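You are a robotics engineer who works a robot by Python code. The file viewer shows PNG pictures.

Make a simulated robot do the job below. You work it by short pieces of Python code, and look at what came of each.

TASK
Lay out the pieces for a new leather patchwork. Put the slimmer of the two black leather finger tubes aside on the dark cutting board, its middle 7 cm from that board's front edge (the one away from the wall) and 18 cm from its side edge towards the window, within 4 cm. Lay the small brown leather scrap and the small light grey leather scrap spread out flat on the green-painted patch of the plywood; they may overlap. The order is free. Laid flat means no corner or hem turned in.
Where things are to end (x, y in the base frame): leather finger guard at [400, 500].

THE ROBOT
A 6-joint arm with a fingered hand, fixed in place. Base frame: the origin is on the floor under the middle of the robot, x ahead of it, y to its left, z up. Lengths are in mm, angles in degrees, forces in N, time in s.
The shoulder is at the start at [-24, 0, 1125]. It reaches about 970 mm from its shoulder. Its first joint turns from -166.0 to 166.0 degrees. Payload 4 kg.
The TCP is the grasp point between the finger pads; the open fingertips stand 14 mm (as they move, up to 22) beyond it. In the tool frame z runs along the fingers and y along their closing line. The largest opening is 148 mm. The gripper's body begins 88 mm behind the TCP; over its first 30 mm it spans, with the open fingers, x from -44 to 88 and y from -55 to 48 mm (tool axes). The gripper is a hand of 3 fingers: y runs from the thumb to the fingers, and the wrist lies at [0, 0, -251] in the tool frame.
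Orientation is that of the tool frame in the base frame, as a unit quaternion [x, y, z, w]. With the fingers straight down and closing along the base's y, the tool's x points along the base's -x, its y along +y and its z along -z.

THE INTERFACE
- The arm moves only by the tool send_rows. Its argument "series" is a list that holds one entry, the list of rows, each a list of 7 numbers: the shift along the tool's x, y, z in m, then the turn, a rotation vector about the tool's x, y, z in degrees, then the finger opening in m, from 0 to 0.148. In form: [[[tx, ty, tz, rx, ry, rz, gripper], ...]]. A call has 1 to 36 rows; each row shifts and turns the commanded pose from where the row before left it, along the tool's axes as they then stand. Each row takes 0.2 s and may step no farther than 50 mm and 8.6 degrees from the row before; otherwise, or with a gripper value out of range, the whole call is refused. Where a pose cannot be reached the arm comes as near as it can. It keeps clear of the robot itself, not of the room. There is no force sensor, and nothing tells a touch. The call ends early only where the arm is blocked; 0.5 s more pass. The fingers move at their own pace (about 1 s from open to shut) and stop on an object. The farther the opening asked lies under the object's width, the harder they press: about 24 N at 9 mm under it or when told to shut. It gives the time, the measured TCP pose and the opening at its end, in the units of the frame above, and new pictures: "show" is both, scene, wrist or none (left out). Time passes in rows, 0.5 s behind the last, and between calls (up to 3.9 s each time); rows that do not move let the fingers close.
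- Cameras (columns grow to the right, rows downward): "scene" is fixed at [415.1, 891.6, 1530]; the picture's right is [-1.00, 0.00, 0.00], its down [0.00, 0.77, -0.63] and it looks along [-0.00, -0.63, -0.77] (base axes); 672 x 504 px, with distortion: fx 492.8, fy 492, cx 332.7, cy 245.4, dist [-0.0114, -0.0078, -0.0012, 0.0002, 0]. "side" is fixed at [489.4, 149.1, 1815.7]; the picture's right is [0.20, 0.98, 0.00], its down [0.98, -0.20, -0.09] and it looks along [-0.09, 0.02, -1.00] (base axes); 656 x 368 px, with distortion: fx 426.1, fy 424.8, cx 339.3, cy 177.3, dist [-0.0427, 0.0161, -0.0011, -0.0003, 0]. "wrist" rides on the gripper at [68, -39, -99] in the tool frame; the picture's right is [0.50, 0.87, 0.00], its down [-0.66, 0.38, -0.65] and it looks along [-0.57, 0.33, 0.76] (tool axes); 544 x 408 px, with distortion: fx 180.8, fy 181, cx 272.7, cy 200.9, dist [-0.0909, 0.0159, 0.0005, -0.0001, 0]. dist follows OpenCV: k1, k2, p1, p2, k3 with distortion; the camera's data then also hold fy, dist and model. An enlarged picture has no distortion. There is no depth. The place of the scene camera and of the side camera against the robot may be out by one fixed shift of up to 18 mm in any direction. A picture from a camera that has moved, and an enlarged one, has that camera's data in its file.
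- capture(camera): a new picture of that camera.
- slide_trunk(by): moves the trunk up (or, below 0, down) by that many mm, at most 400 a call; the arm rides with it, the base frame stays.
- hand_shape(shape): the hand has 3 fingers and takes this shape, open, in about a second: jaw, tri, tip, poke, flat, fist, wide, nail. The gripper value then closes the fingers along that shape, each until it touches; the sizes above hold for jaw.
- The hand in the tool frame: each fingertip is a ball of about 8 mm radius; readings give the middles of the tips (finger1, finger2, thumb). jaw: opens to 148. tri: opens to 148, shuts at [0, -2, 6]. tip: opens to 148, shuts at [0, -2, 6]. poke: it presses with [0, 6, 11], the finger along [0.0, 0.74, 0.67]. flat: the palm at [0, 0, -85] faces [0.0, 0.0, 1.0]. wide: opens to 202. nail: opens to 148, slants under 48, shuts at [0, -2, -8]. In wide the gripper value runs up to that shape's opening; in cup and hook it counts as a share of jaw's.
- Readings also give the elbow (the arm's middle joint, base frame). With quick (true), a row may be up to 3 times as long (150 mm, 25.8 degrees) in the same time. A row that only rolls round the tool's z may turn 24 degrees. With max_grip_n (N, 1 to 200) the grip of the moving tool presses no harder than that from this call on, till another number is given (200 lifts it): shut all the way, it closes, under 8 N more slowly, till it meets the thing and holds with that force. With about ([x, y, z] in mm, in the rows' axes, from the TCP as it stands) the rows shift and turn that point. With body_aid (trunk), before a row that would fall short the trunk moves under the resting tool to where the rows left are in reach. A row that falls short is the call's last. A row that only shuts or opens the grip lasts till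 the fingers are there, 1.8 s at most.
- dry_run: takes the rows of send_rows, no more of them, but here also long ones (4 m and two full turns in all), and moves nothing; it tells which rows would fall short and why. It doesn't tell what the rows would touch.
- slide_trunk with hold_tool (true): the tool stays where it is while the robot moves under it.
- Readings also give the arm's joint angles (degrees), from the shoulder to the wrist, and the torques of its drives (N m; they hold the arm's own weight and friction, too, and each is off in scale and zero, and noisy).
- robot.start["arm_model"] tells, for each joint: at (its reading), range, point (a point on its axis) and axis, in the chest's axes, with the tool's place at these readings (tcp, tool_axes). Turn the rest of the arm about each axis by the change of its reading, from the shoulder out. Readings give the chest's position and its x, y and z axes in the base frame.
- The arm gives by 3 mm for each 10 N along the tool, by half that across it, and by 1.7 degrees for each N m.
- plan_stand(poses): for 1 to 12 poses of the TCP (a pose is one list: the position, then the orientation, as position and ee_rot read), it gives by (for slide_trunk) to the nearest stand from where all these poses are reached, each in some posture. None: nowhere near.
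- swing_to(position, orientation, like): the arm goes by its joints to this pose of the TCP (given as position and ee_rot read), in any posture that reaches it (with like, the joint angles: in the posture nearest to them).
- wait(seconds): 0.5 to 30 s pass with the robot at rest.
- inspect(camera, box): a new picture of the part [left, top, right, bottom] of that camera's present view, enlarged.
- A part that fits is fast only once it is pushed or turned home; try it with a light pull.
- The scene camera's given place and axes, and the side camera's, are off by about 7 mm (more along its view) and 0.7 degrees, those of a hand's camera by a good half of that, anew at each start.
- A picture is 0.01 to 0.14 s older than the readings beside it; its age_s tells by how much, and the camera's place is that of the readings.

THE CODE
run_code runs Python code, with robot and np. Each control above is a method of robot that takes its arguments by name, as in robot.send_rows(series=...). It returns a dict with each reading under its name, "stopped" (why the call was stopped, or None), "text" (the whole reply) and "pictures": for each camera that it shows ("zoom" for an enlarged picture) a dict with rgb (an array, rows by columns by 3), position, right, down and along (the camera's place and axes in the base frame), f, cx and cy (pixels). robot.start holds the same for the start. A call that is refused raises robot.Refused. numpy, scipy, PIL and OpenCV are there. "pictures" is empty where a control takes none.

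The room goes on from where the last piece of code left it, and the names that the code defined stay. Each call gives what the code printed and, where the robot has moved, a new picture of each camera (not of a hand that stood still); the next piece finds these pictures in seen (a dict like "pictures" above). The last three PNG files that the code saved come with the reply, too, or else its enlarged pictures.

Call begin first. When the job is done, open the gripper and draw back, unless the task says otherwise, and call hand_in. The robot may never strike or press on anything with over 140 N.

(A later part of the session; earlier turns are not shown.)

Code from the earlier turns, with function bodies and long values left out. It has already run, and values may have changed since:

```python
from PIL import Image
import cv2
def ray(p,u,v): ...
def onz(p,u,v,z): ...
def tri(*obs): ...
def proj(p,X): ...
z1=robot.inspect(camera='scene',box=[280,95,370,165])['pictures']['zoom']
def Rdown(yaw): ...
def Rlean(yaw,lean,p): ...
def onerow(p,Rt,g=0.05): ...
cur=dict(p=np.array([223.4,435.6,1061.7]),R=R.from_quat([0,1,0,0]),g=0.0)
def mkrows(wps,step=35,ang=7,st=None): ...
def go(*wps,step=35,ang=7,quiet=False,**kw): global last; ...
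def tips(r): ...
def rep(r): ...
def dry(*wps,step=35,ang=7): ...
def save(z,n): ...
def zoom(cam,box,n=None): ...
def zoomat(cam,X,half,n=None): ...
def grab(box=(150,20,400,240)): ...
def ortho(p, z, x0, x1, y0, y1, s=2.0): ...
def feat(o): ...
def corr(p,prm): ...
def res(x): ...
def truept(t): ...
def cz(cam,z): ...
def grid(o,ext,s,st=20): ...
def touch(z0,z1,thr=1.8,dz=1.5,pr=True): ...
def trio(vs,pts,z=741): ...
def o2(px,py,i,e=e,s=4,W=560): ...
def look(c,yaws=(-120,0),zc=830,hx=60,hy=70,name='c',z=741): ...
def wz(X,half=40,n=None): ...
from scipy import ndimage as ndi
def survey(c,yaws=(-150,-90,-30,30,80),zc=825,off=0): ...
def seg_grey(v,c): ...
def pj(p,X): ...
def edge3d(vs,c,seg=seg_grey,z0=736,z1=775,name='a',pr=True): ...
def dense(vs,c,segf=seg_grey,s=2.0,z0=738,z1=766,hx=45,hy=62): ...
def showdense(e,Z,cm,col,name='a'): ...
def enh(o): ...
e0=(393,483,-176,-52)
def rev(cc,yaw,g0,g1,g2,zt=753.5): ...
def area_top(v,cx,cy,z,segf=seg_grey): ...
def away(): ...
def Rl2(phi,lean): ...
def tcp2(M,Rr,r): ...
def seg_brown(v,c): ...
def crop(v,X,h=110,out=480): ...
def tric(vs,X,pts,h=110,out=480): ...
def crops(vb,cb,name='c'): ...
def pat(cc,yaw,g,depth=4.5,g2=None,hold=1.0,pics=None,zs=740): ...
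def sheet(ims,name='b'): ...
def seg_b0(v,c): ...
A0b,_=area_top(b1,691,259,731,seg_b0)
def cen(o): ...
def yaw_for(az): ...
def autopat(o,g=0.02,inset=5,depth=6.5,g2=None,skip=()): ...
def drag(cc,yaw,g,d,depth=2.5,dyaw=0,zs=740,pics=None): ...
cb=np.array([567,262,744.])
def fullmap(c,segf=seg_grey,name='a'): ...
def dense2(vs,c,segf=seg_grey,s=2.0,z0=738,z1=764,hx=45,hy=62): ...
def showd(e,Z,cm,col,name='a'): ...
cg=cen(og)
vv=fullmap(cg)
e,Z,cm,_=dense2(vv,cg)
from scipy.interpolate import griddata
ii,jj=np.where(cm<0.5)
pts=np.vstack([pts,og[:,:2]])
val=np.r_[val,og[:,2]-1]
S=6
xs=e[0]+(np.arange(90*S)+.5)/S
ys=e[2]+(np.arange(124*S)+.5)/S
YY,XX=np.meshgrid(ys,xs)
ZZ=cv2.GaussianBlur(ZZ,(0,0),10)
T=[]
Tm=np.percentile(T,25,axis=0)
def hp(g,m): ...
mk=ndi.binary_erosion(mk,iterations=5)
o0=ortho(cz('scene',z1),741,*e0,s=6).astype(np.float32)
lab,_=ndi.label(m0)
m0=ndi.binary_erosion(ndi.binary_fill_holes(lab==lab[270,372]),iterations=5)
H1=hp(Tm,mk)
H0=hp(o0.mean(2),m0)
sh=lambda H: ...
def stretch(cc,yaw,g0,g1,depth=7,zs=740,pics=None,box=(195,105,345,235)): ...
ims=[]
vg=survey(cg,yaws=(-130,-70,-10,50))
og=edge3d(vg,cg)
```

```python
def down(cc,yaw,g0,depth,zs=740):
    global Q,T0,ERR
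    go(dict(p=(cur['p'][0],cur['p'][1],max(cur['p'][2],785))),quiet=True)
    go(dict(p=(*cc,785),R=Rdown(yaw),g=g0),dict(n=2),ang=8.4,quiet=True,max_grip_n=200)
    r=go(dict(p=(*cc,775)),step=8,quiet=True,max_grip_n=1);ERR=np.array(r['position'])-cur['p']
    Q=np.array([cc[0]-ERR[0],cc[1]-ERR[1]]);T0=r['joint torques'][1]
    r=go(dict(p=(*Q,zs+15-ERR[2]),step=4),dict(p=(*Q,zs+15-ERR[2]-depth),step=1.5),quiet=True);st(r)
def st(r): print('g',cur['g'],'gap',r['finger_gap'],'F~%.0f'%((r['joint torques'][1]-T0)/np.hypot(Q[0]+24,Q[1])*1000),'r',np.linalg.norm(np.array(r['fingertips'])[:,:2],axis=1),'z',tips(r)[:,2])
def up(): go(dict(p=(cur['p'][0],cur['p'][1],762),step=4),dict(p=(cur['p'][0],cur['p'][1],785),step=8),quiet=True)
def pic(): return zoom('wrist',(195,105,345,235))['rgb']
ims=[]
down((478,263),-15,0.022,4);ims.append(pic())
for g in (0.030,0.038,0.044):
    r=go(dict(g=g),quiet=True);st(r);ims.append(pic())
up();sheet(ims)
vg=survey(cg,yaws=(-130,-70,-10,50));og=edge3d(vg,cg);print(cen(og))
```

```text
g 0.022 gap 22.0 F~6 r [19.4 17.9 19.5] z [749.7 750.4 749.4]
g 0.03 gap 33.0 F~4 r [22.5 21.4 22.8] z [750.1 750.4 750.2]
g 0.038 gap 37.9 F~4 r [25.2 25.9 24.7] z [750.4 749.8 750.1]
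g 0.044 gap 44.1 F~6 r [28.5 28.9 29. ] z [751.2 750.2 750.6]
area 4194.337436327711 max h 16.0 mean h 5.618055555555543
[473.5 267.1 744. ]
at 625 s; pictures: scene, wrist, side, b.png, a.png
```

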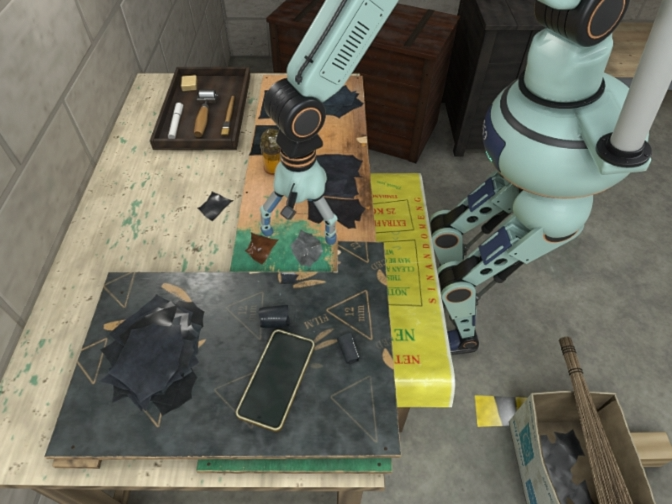

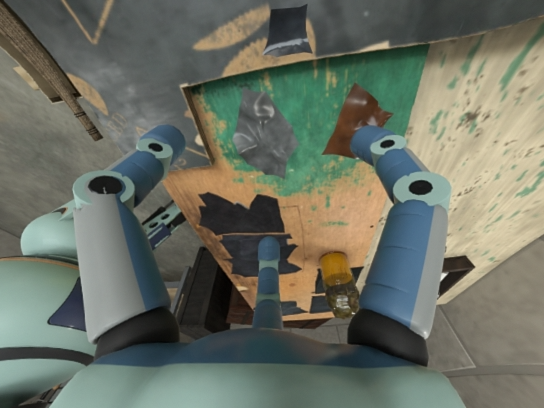

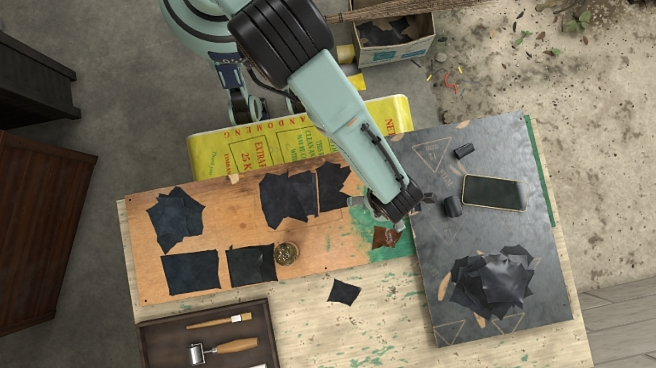

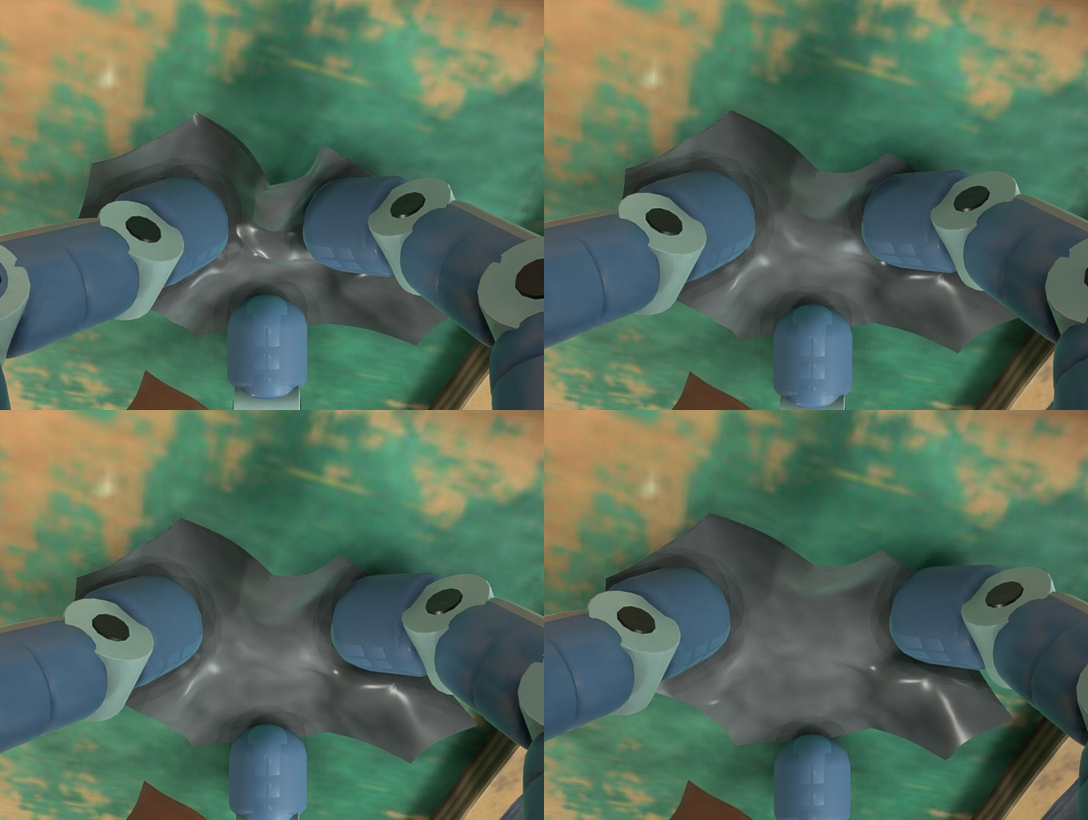

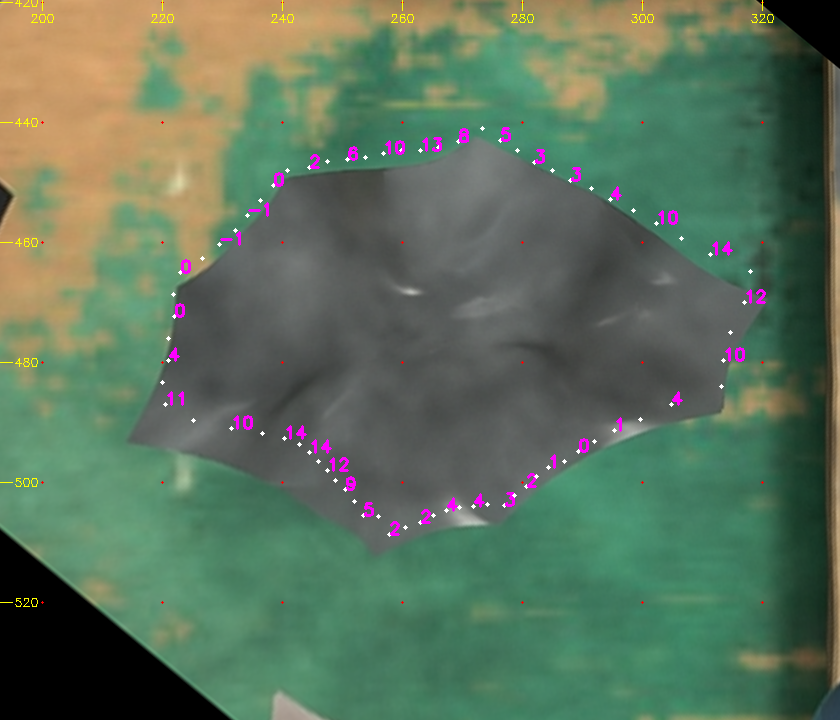

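```python
ims=[]
down((475,266),-80,0.012,6.5);ims.append(pic())
for g in (0.022,0.031,0.040):
    r=go(dict(g=g),quiet=True);st(r);ims.append(pic())
up();sheet(ims)
cg=np.array([475,266,744.]);vg=survey(cg,yaws=(-130,-70,-10,50));og=edge3d(vg,cg);print(cen(og))
```

```text
g 0.012 gap 11.5 F~14 r [13.3 14.4 14.3] z [749.9 750.  749.8]
g 0.022 gap 25.6 F~9 r [17.7 16.4 15.8] z [748.6 748.8 748.3]
g 0.031 gap 30.5 F~10 r [18.6 19.2 20.6] z [749.1 748.9 749.4]
g 0.04 gap 44.0 F~15 r [28.  29.5 30.1] z [751.2 751.2 749.6]
area 4236.455449011177 max h 17.0 mean h 6.277777777777828
[470.9 267.9 744. ]
at 645 s; pictures: scene, wrist, side, b.png, a.png
```

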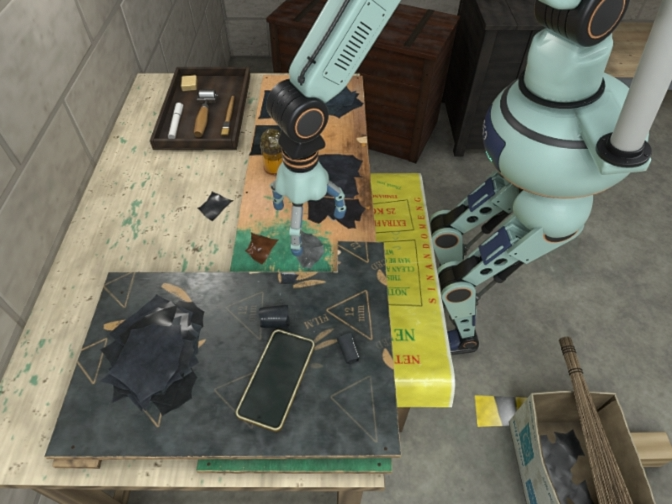

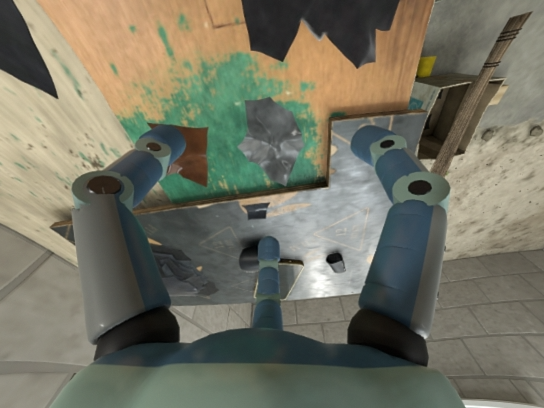

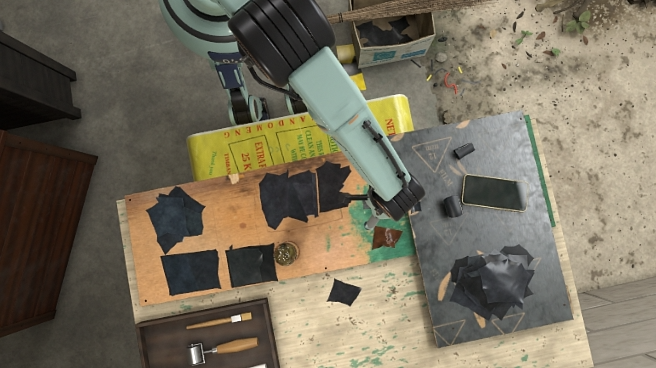

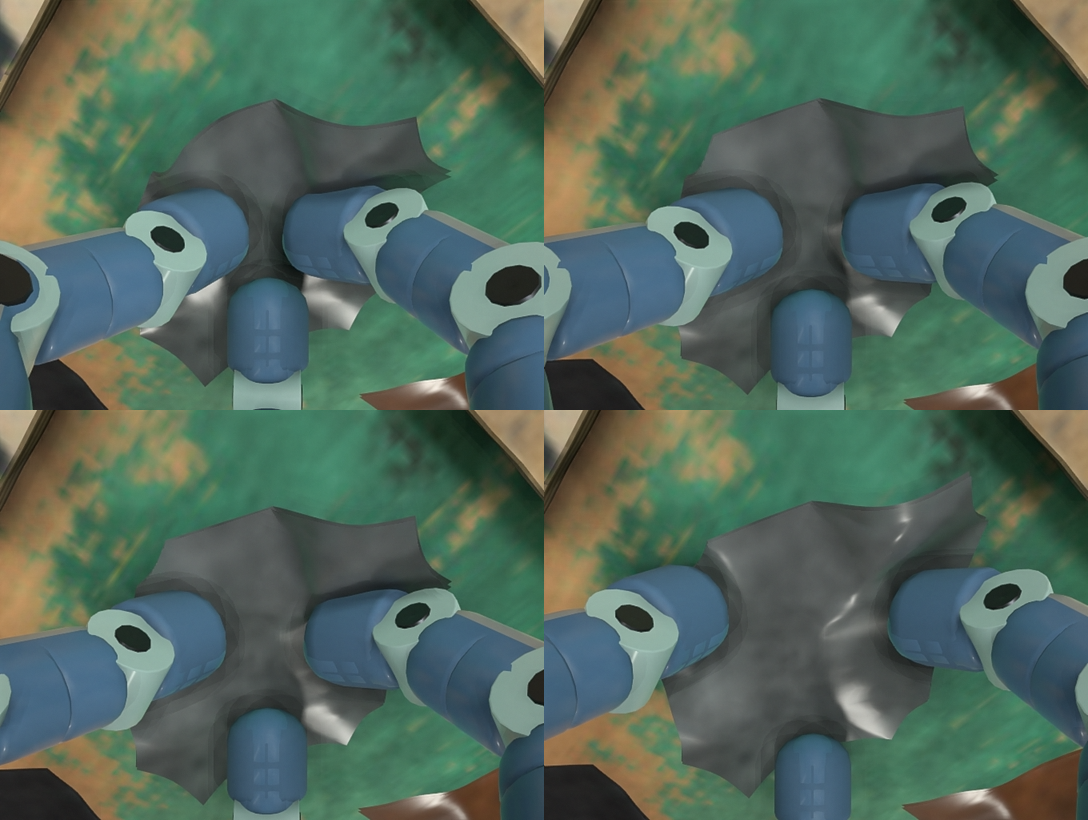

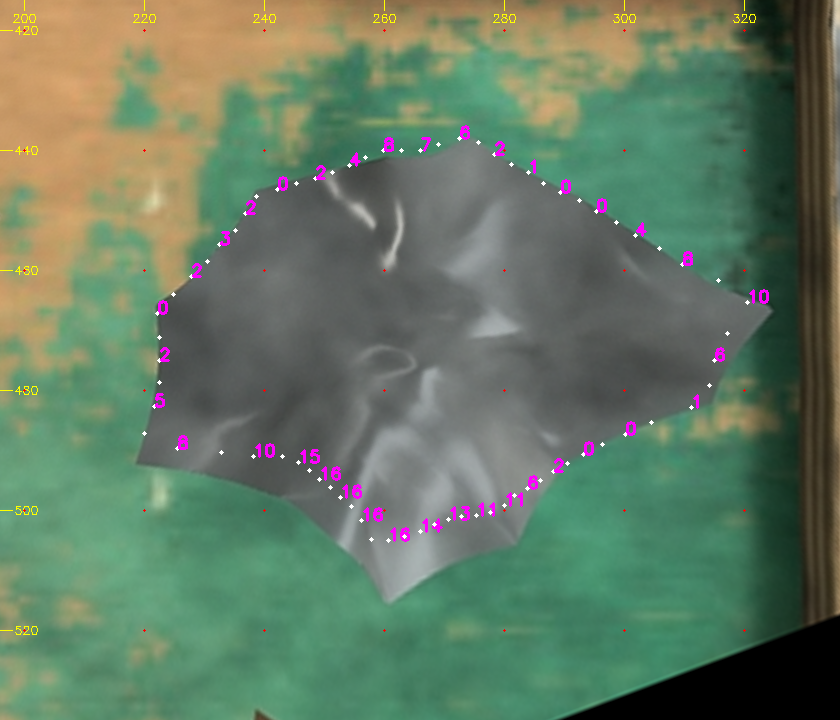

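```python
ims=[]
down((473,267),-55,0.030,5);ims.append(pic())
for g in (0.024,0.018):
    r=go(dict(g=g),quiet=True,max_grip_n=4);st(r);ims.append(pic())
r=go(dict(g=0.030),quiet=True,max_grip_n=1);st(r);ims.append(pic())
up();sheet(ims)
cg=np.array([473,267,744.]);vg=survey(cg,yaws=(-130,-70,-10,50));og=edge3d(vg,cg);print(cen(og))
```

```text
g 0.03 gap 29.7 F~11 r [22.6 22.2 23.2] z [749.7 749.4 749.7]
g 0.024 gap 29.0 F~8 r [18.9 18.8 21.3] z [748.9 749.2 747.5]
g 0.018 gap 28.4 F~7 r [16.9 18.  19.4] z [749.6 749.9 748.4]
g 0.03 gap 31.5 F~9 r [21.1 21.3 21.2] z [748.2 748.8 747.9]
area 4348.003905259073 max h 11.5 mean h 4.0
[471.5 268.  744. ]
at 666 s; pictures: scene, wrist, side, b.png, a.png
```

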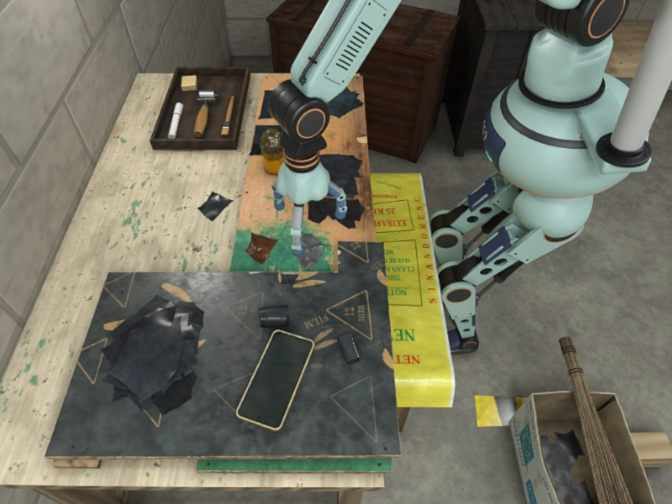

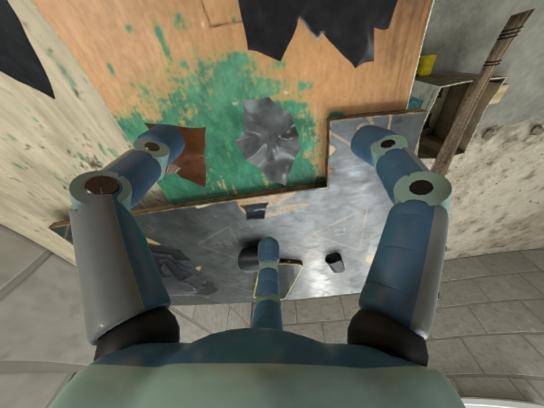

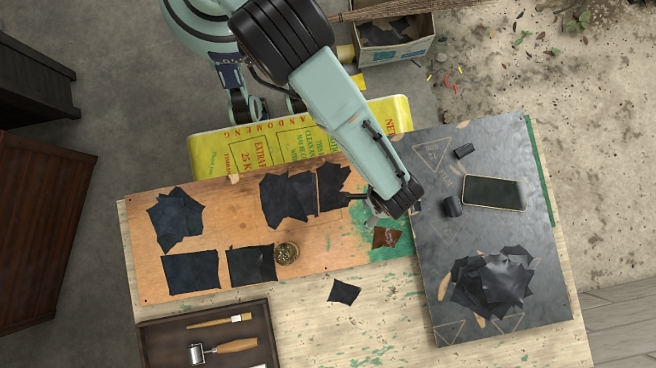

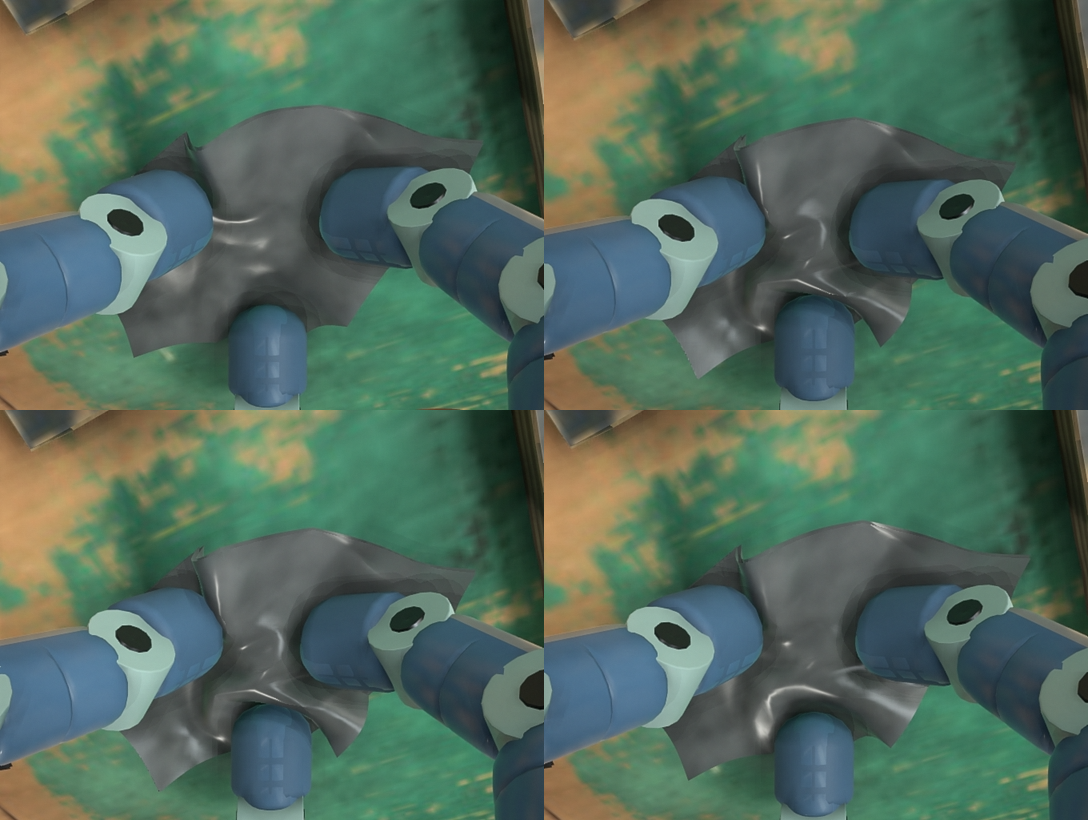

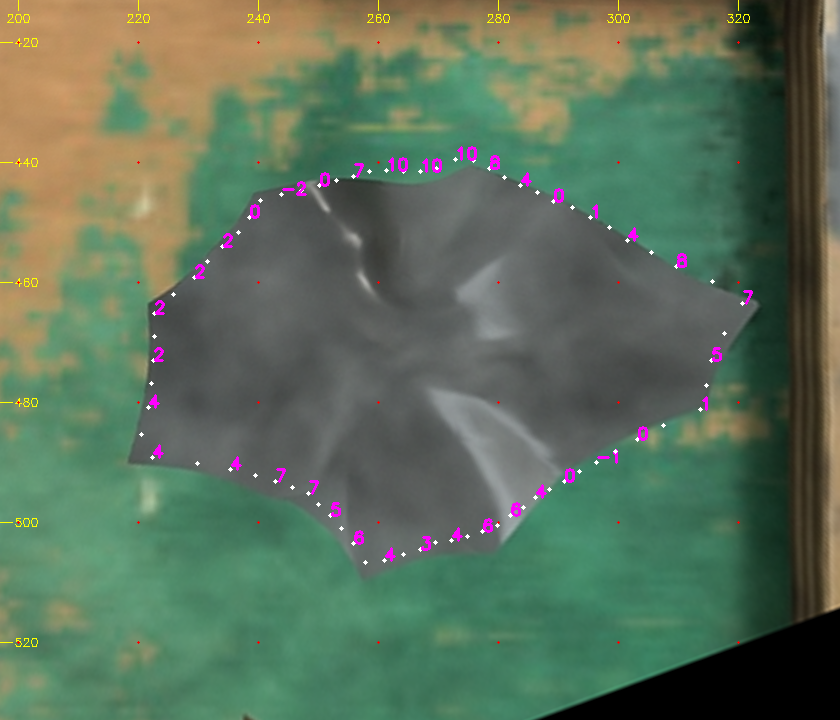

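```python
o0=ortho(cz('scene',z1),741,*e0,s=6).astype(np.float32);q=o0[...,0]-o0[...,2];m0=q<40;lab,_=ndi.label(m0);A0g=ndi.binary_fill_holes(lab==lab[270,372]).sum()/36
def ratio(vs,o,segf,A0):
    c_=cen(o);a=[area_top(v,c_[0],c_[1],o[:,2].mean(),segf)[0]/A0 for v in vs];return round(float(np.mean(a)),3)
print(A0g,ratio(vg,og,seg_grey,A0g))
ims=[]
down((472,268),-25,0.014,13);ims.append(pic())
for g in (0.023,0.031,0.039):
    r=go(dict(g=g),quiet=True);st(r);ims.append(pic())
up();sheet(ims)
vg=survey(cg,yaws=(-130,-70,-10,50));og=edge3d(vg,cg);print(cen(og),ratio(vg,og,seg_grey,A0g))
```

```text
5082.75 0.854
g 0.014 gap 15.0 F~25 r [14.  14.7 14.4] z [748.9 749.3 749.4]
g 0.023 gap 25.0 F~22 r [16.  16.5 15.6] z [748.7 748.1 748.1]
g 0.031 gap 31.6 F~22 r [18.7 18.4 19.3] z [748.1 748.3 750.4]
g 0.039 gap 44.3 F~25 r [26.8 28.4 30.6] z [749.1 750.  748.5]
area 4287.027568739839 max h 16.5 mean h 4.868055555555543
[472.1 267.8 744. ] 0.839
at 689 s; pictures: scene, wrist, side, b.png, a.png
```

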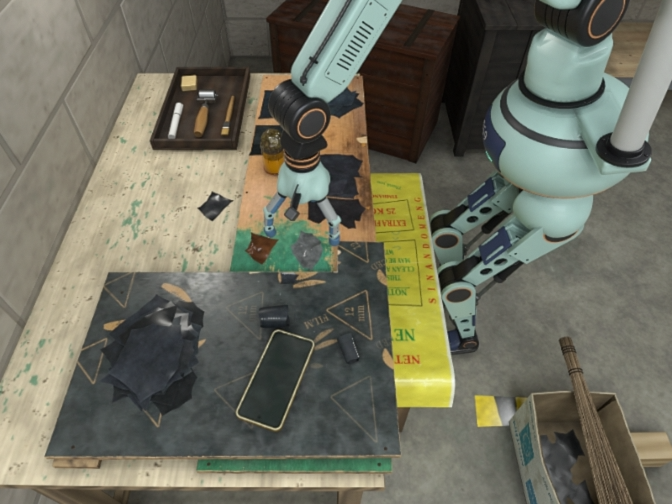

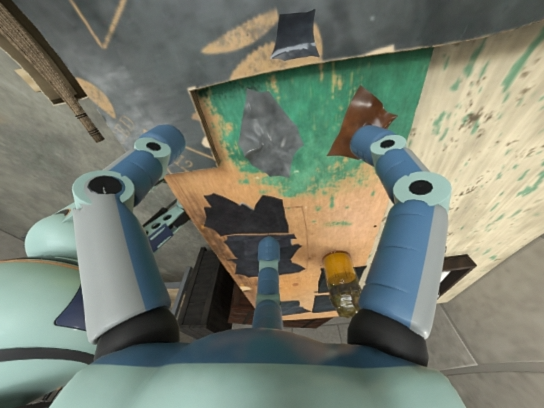

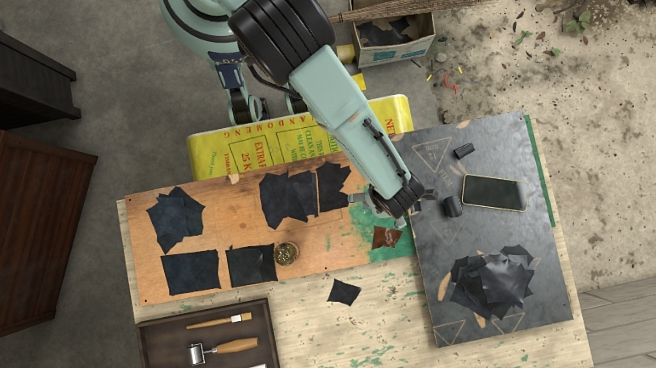

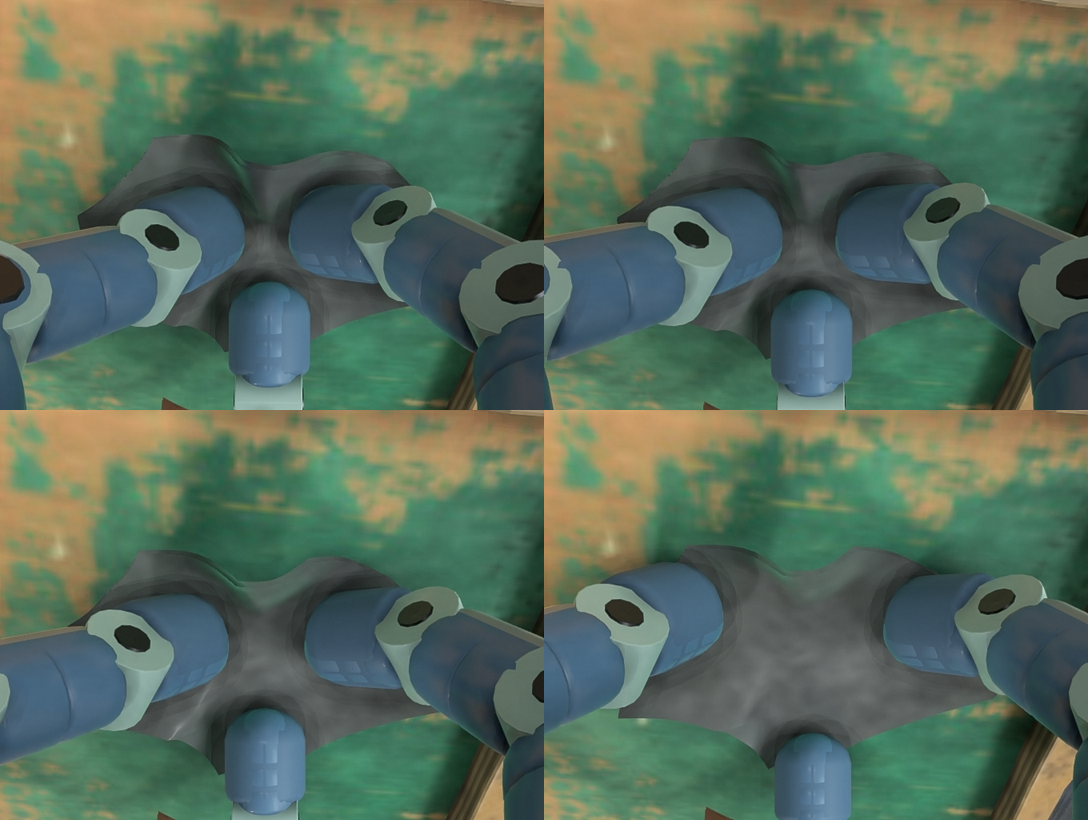

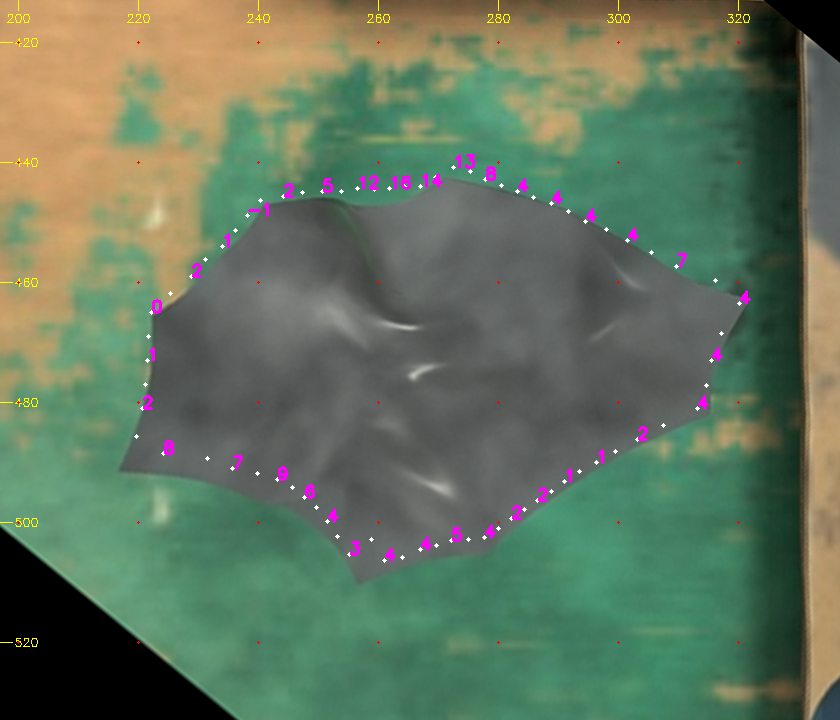

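```python
def back(cc,yaw,g0=0.030,gs=(0.024,0.018),gend=None,depth=5,pics=None,f=4):
    down(cc,yaw,g0,depth)
    for g in gs:
        r=go(dict(g=g),quiet=True,max_grip_n=f);st(r)
    if pics is not None: pics.append(pic())
    r=go(dict(g=gend or g0),quiet=True,max_grip_n=1);st(r)
    if pics is not None: pics.append(pic())
    up()
ims=[]
back((471,267),-85,pics=ims);sheet(ims)
vg=survey(cg,yaws=(-130,-70,-10,50));og=edge3d(vg,cg);print(cen(og),ratio(vg,og,seg_grey,A0g))
```

```text
g 0.03 gap 31.2 F~11 r [23.7 23.6 23.7] z [749.1 748.6 748.8]
g 0.024 gap 31.3 F~12 r [21.8 23.  23.7] z [749.9 749.6 748.5]
g 0.018 gap 30.6 F~9 r [20.6 17.2 21. ] z [748.7 749.5 749.2]
g 0.03 gap 30.1 F~8 r [20.6 18.4 21. ] z [748.9 749.9 749.4]
area 4020.29831252899 max h 21.0 mean h 7.423611111111086
[474.4 270.3 744. ] 0.824
at 708 s; pictures: scene, wrist, side, b.png, a.png
```

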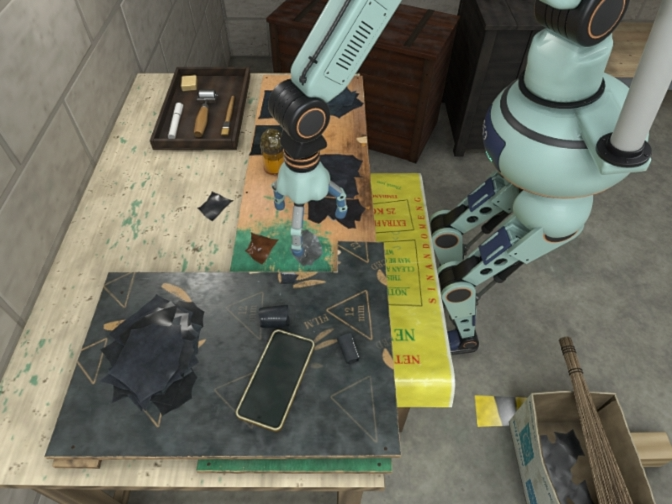

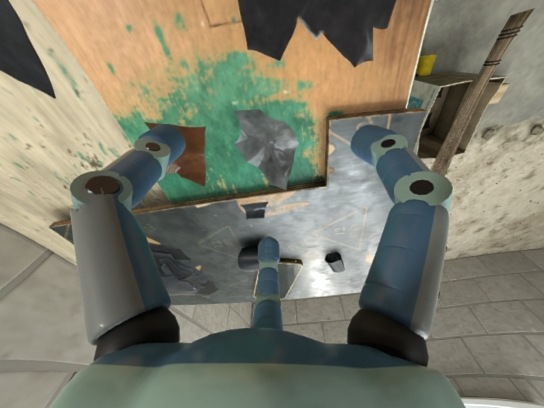

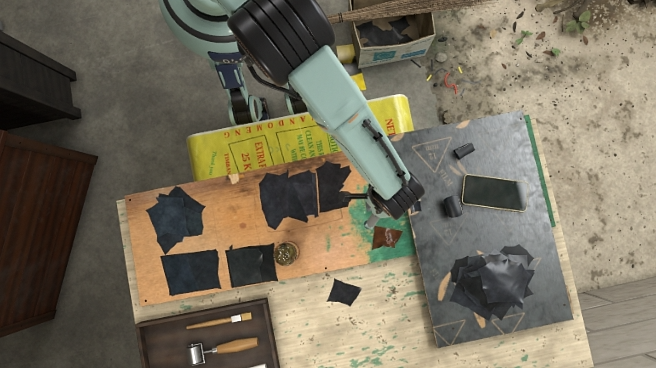

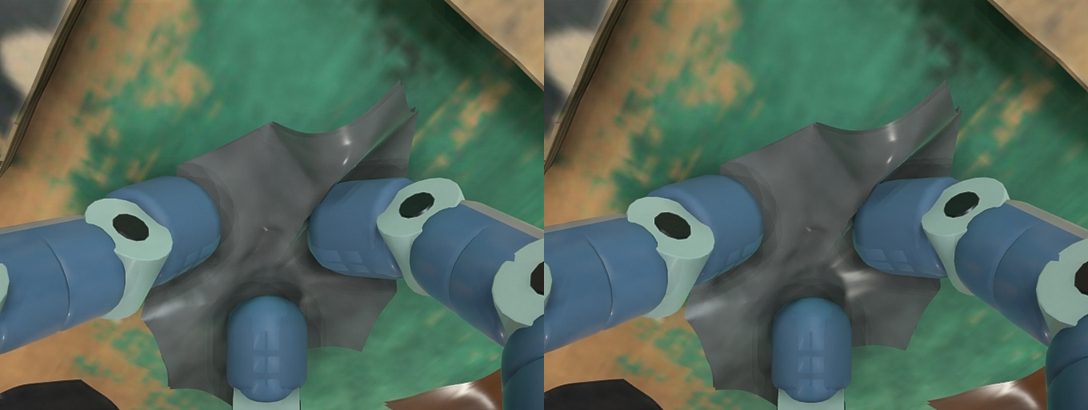

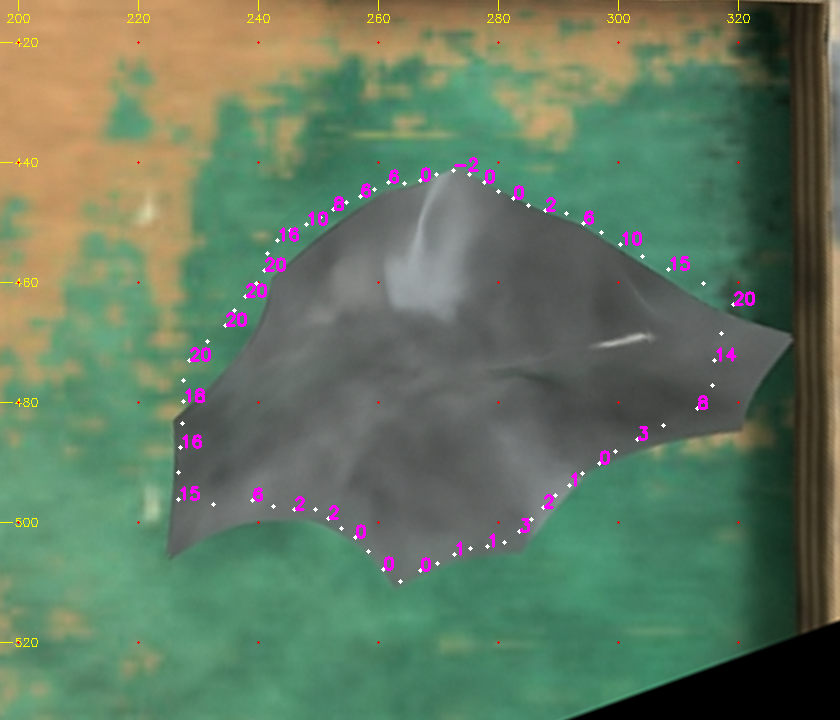

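```python
ims=[]
down((475,269),-50,0.032,5);ims.append(pic())
r=go(dict(g=0.040),quiet=True);st(r);ims.append(pic())
up();sheet(ims)
cg=np.array([474,268,744.]);vg=survey(cg,yaws=(-130,-70,-10,50));og=edge3d(vg,cg);print(cen(og),ratio(vg,og,seg_grey,A0g))
```

```text
g 0.032 gap 32.6 F~9 r [24.4 23.8 24.8] z [748.5 748.3 748.3]
g 0.04 gap 42.3 F~5 r [26.2 24.7 26.4] z [749.5 749.6 750.5]
area 4241.259909329005 max h 14.5 mean h 5.319444444444457
[473.4 269.2 744. ] 0.838
at 728 s; pictures: scene, wrist, side, b.png, a.png
```

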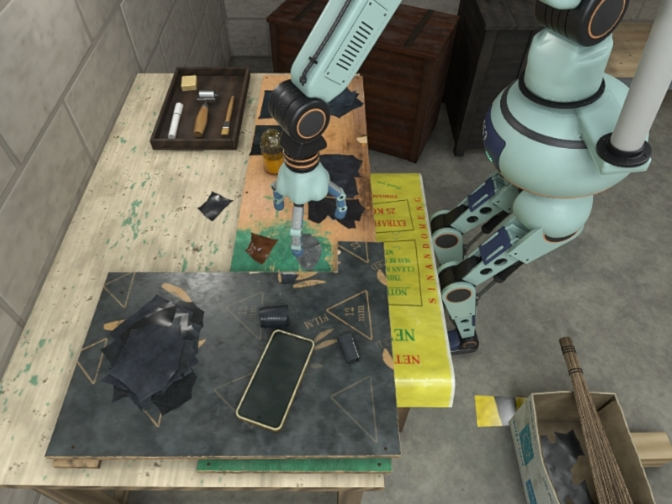

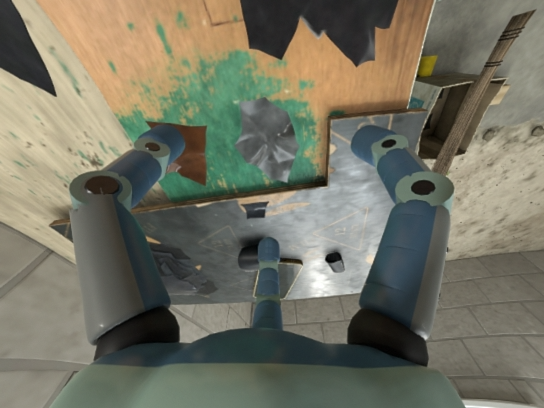

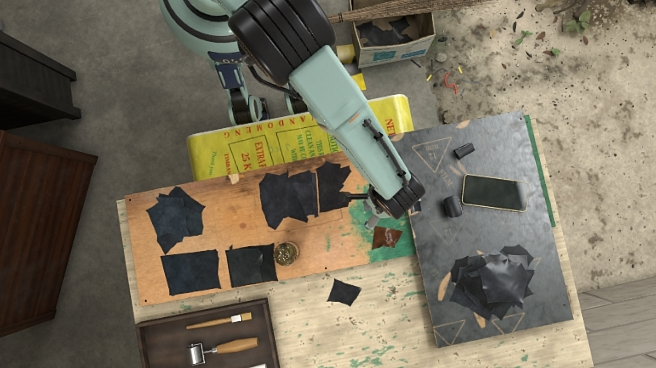

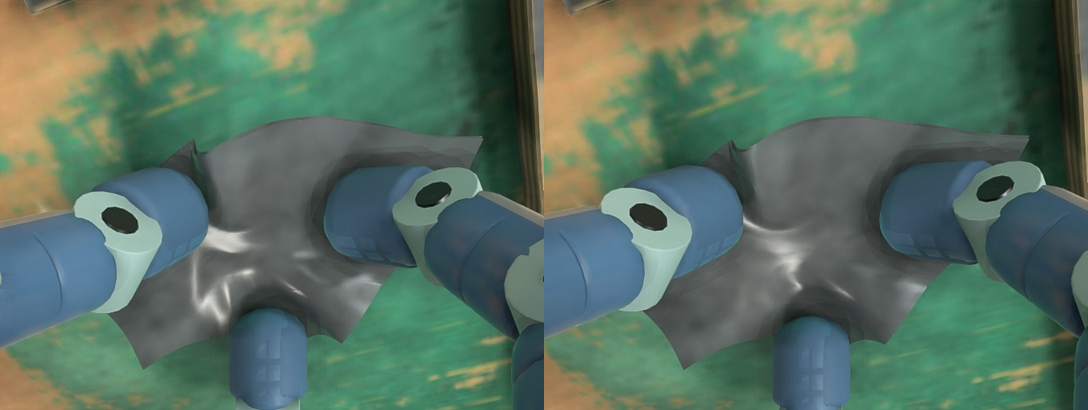

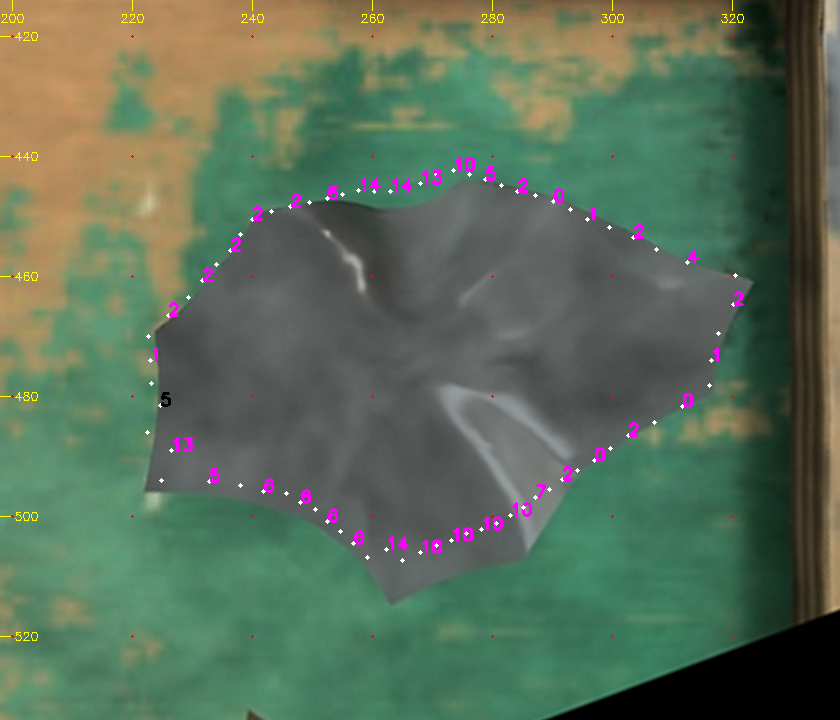

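```python
def measg(name='a'):
    global vg,og,cg
    vg=survey(cg,yaws=(-130,-70,-10,50));og=edge3d(vg,cg,name=name);cg=cen(og);cg[2]=744;print('  ->',cg[:2],ratio(vg,og,seg_grey,A0g),'ymax',og[:,1].max().round())
down((473,268),-50,0.002,12);robot.wait(seconds=1);up();measg('a')
down((455,264),-30,0.002,12);robot.wait(seconds=1);up();measg('b')
```

```text
g 0.002 gap 0.3 F~30 r [8.  5.7 6. ] z [749.8 749.6 750.4]
area 4194.707848233171 max h 18.0 mean h 5.388888888888914
  -> [473.2 269. ] 0.82 ymax 321.0
g 0.002 gap 0.0 F~32 r [ 5.6  5.4 15.6] z [750.2 750.4 749.4]
area 4166.719960344024 max h 17.5 mean h 4.902777777777828
  -> [473.1 271. ] 0.801 ymax 319.0
at 772 s; pictures: scene, wrist, side, a.png, b.png
```

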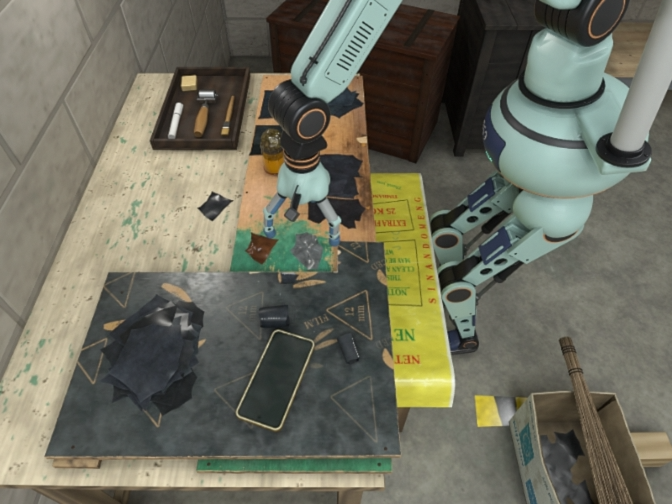

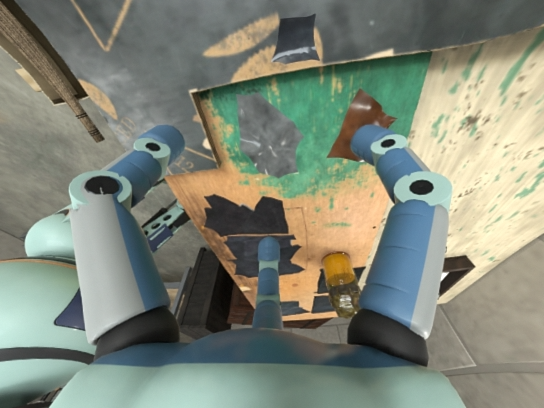

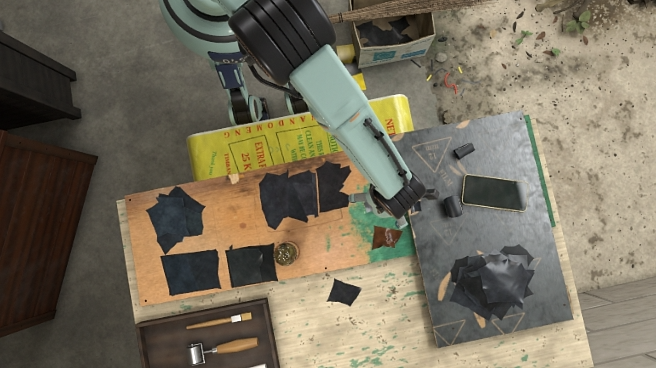

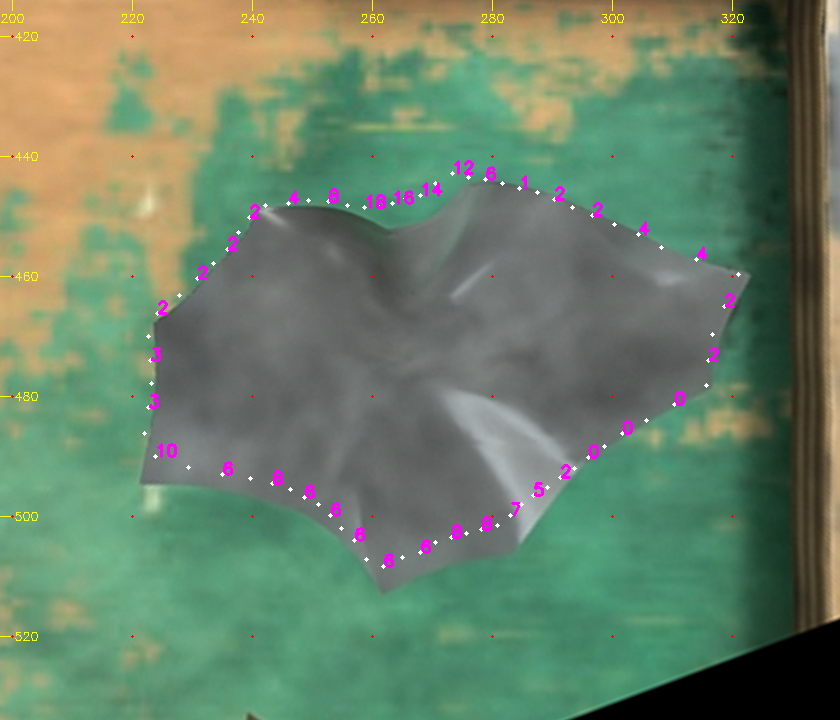

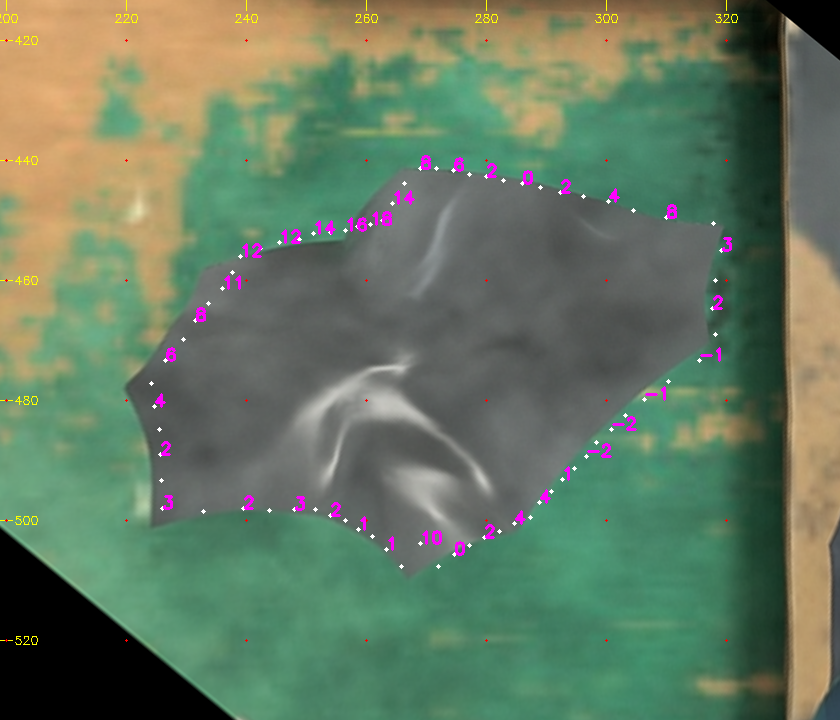

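```python
def top(show=None):
    go(dict(p=(cur['p'][0],cur['p'][1],max(cur['p'][2],830))),dict(p=(390,130,880),R=Rdown(-40)),ang=8,step=45,quiet=True)
    d=cz('side',zoom('side',(325,178,435,268)))
    ag,ig=area_top(d,cg[0],cg[1],745);ab,ib=area_top(d,cb[0],cb[1],744,seg_brown)
    if show: Image.fromarray(np.hstack([ig,ib])).save(show+'.png')
    go(dict(p=(460,240,850)),step=45,quiet=True)
    print('  TOP grey %.0f (%.3f) brown %.0f (%.3f)'%(ag,ag/A0g,ab,ab/A0b));return d
def stroke(cc,yaw,g0=0.018,gs=(0.028,0.036,0.044),depth=2.5):
    down(cc,yaw,g0,depth)
    for g in gs: r=go(dict(g=g),quiet=True)
    st(r);up()
top()
stroke((474,268),-5);top()
stroke((474,268),-65);top('b');measg('a')
```

```text
TOP grey 4092 (0.805) brown 3177 (0.881)
g 0.018 gap 18.7 F~8 r [17.4 17.  17.1] z [749.3 749.2 749.5]
g 0.044 gap 46.0 F~6 r [30.1 30.7 30.4] z [750.7 749.5 750.6]
  TOP grey 4176 (0.822) brown 3176 (0.881)
g 0.018 gap 17.8 F~5 r [17.  17.3 18. ] z [749.5 751.3 750.2]
g 0.044 gap 49.1 F~4 r [30.8 32.6 32.8] z [750.3 748.7 749.7]
  TOP grey 4221 (0.830) brown 3175 (0.881)
area 4152.132267902605 max h 15.5 mean h 7.041666666666629
  -> [472.1 270.7] 0.818 ymax 319.0
at 812 s; pictures: scene, wrist, side, b.png, a.png
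```

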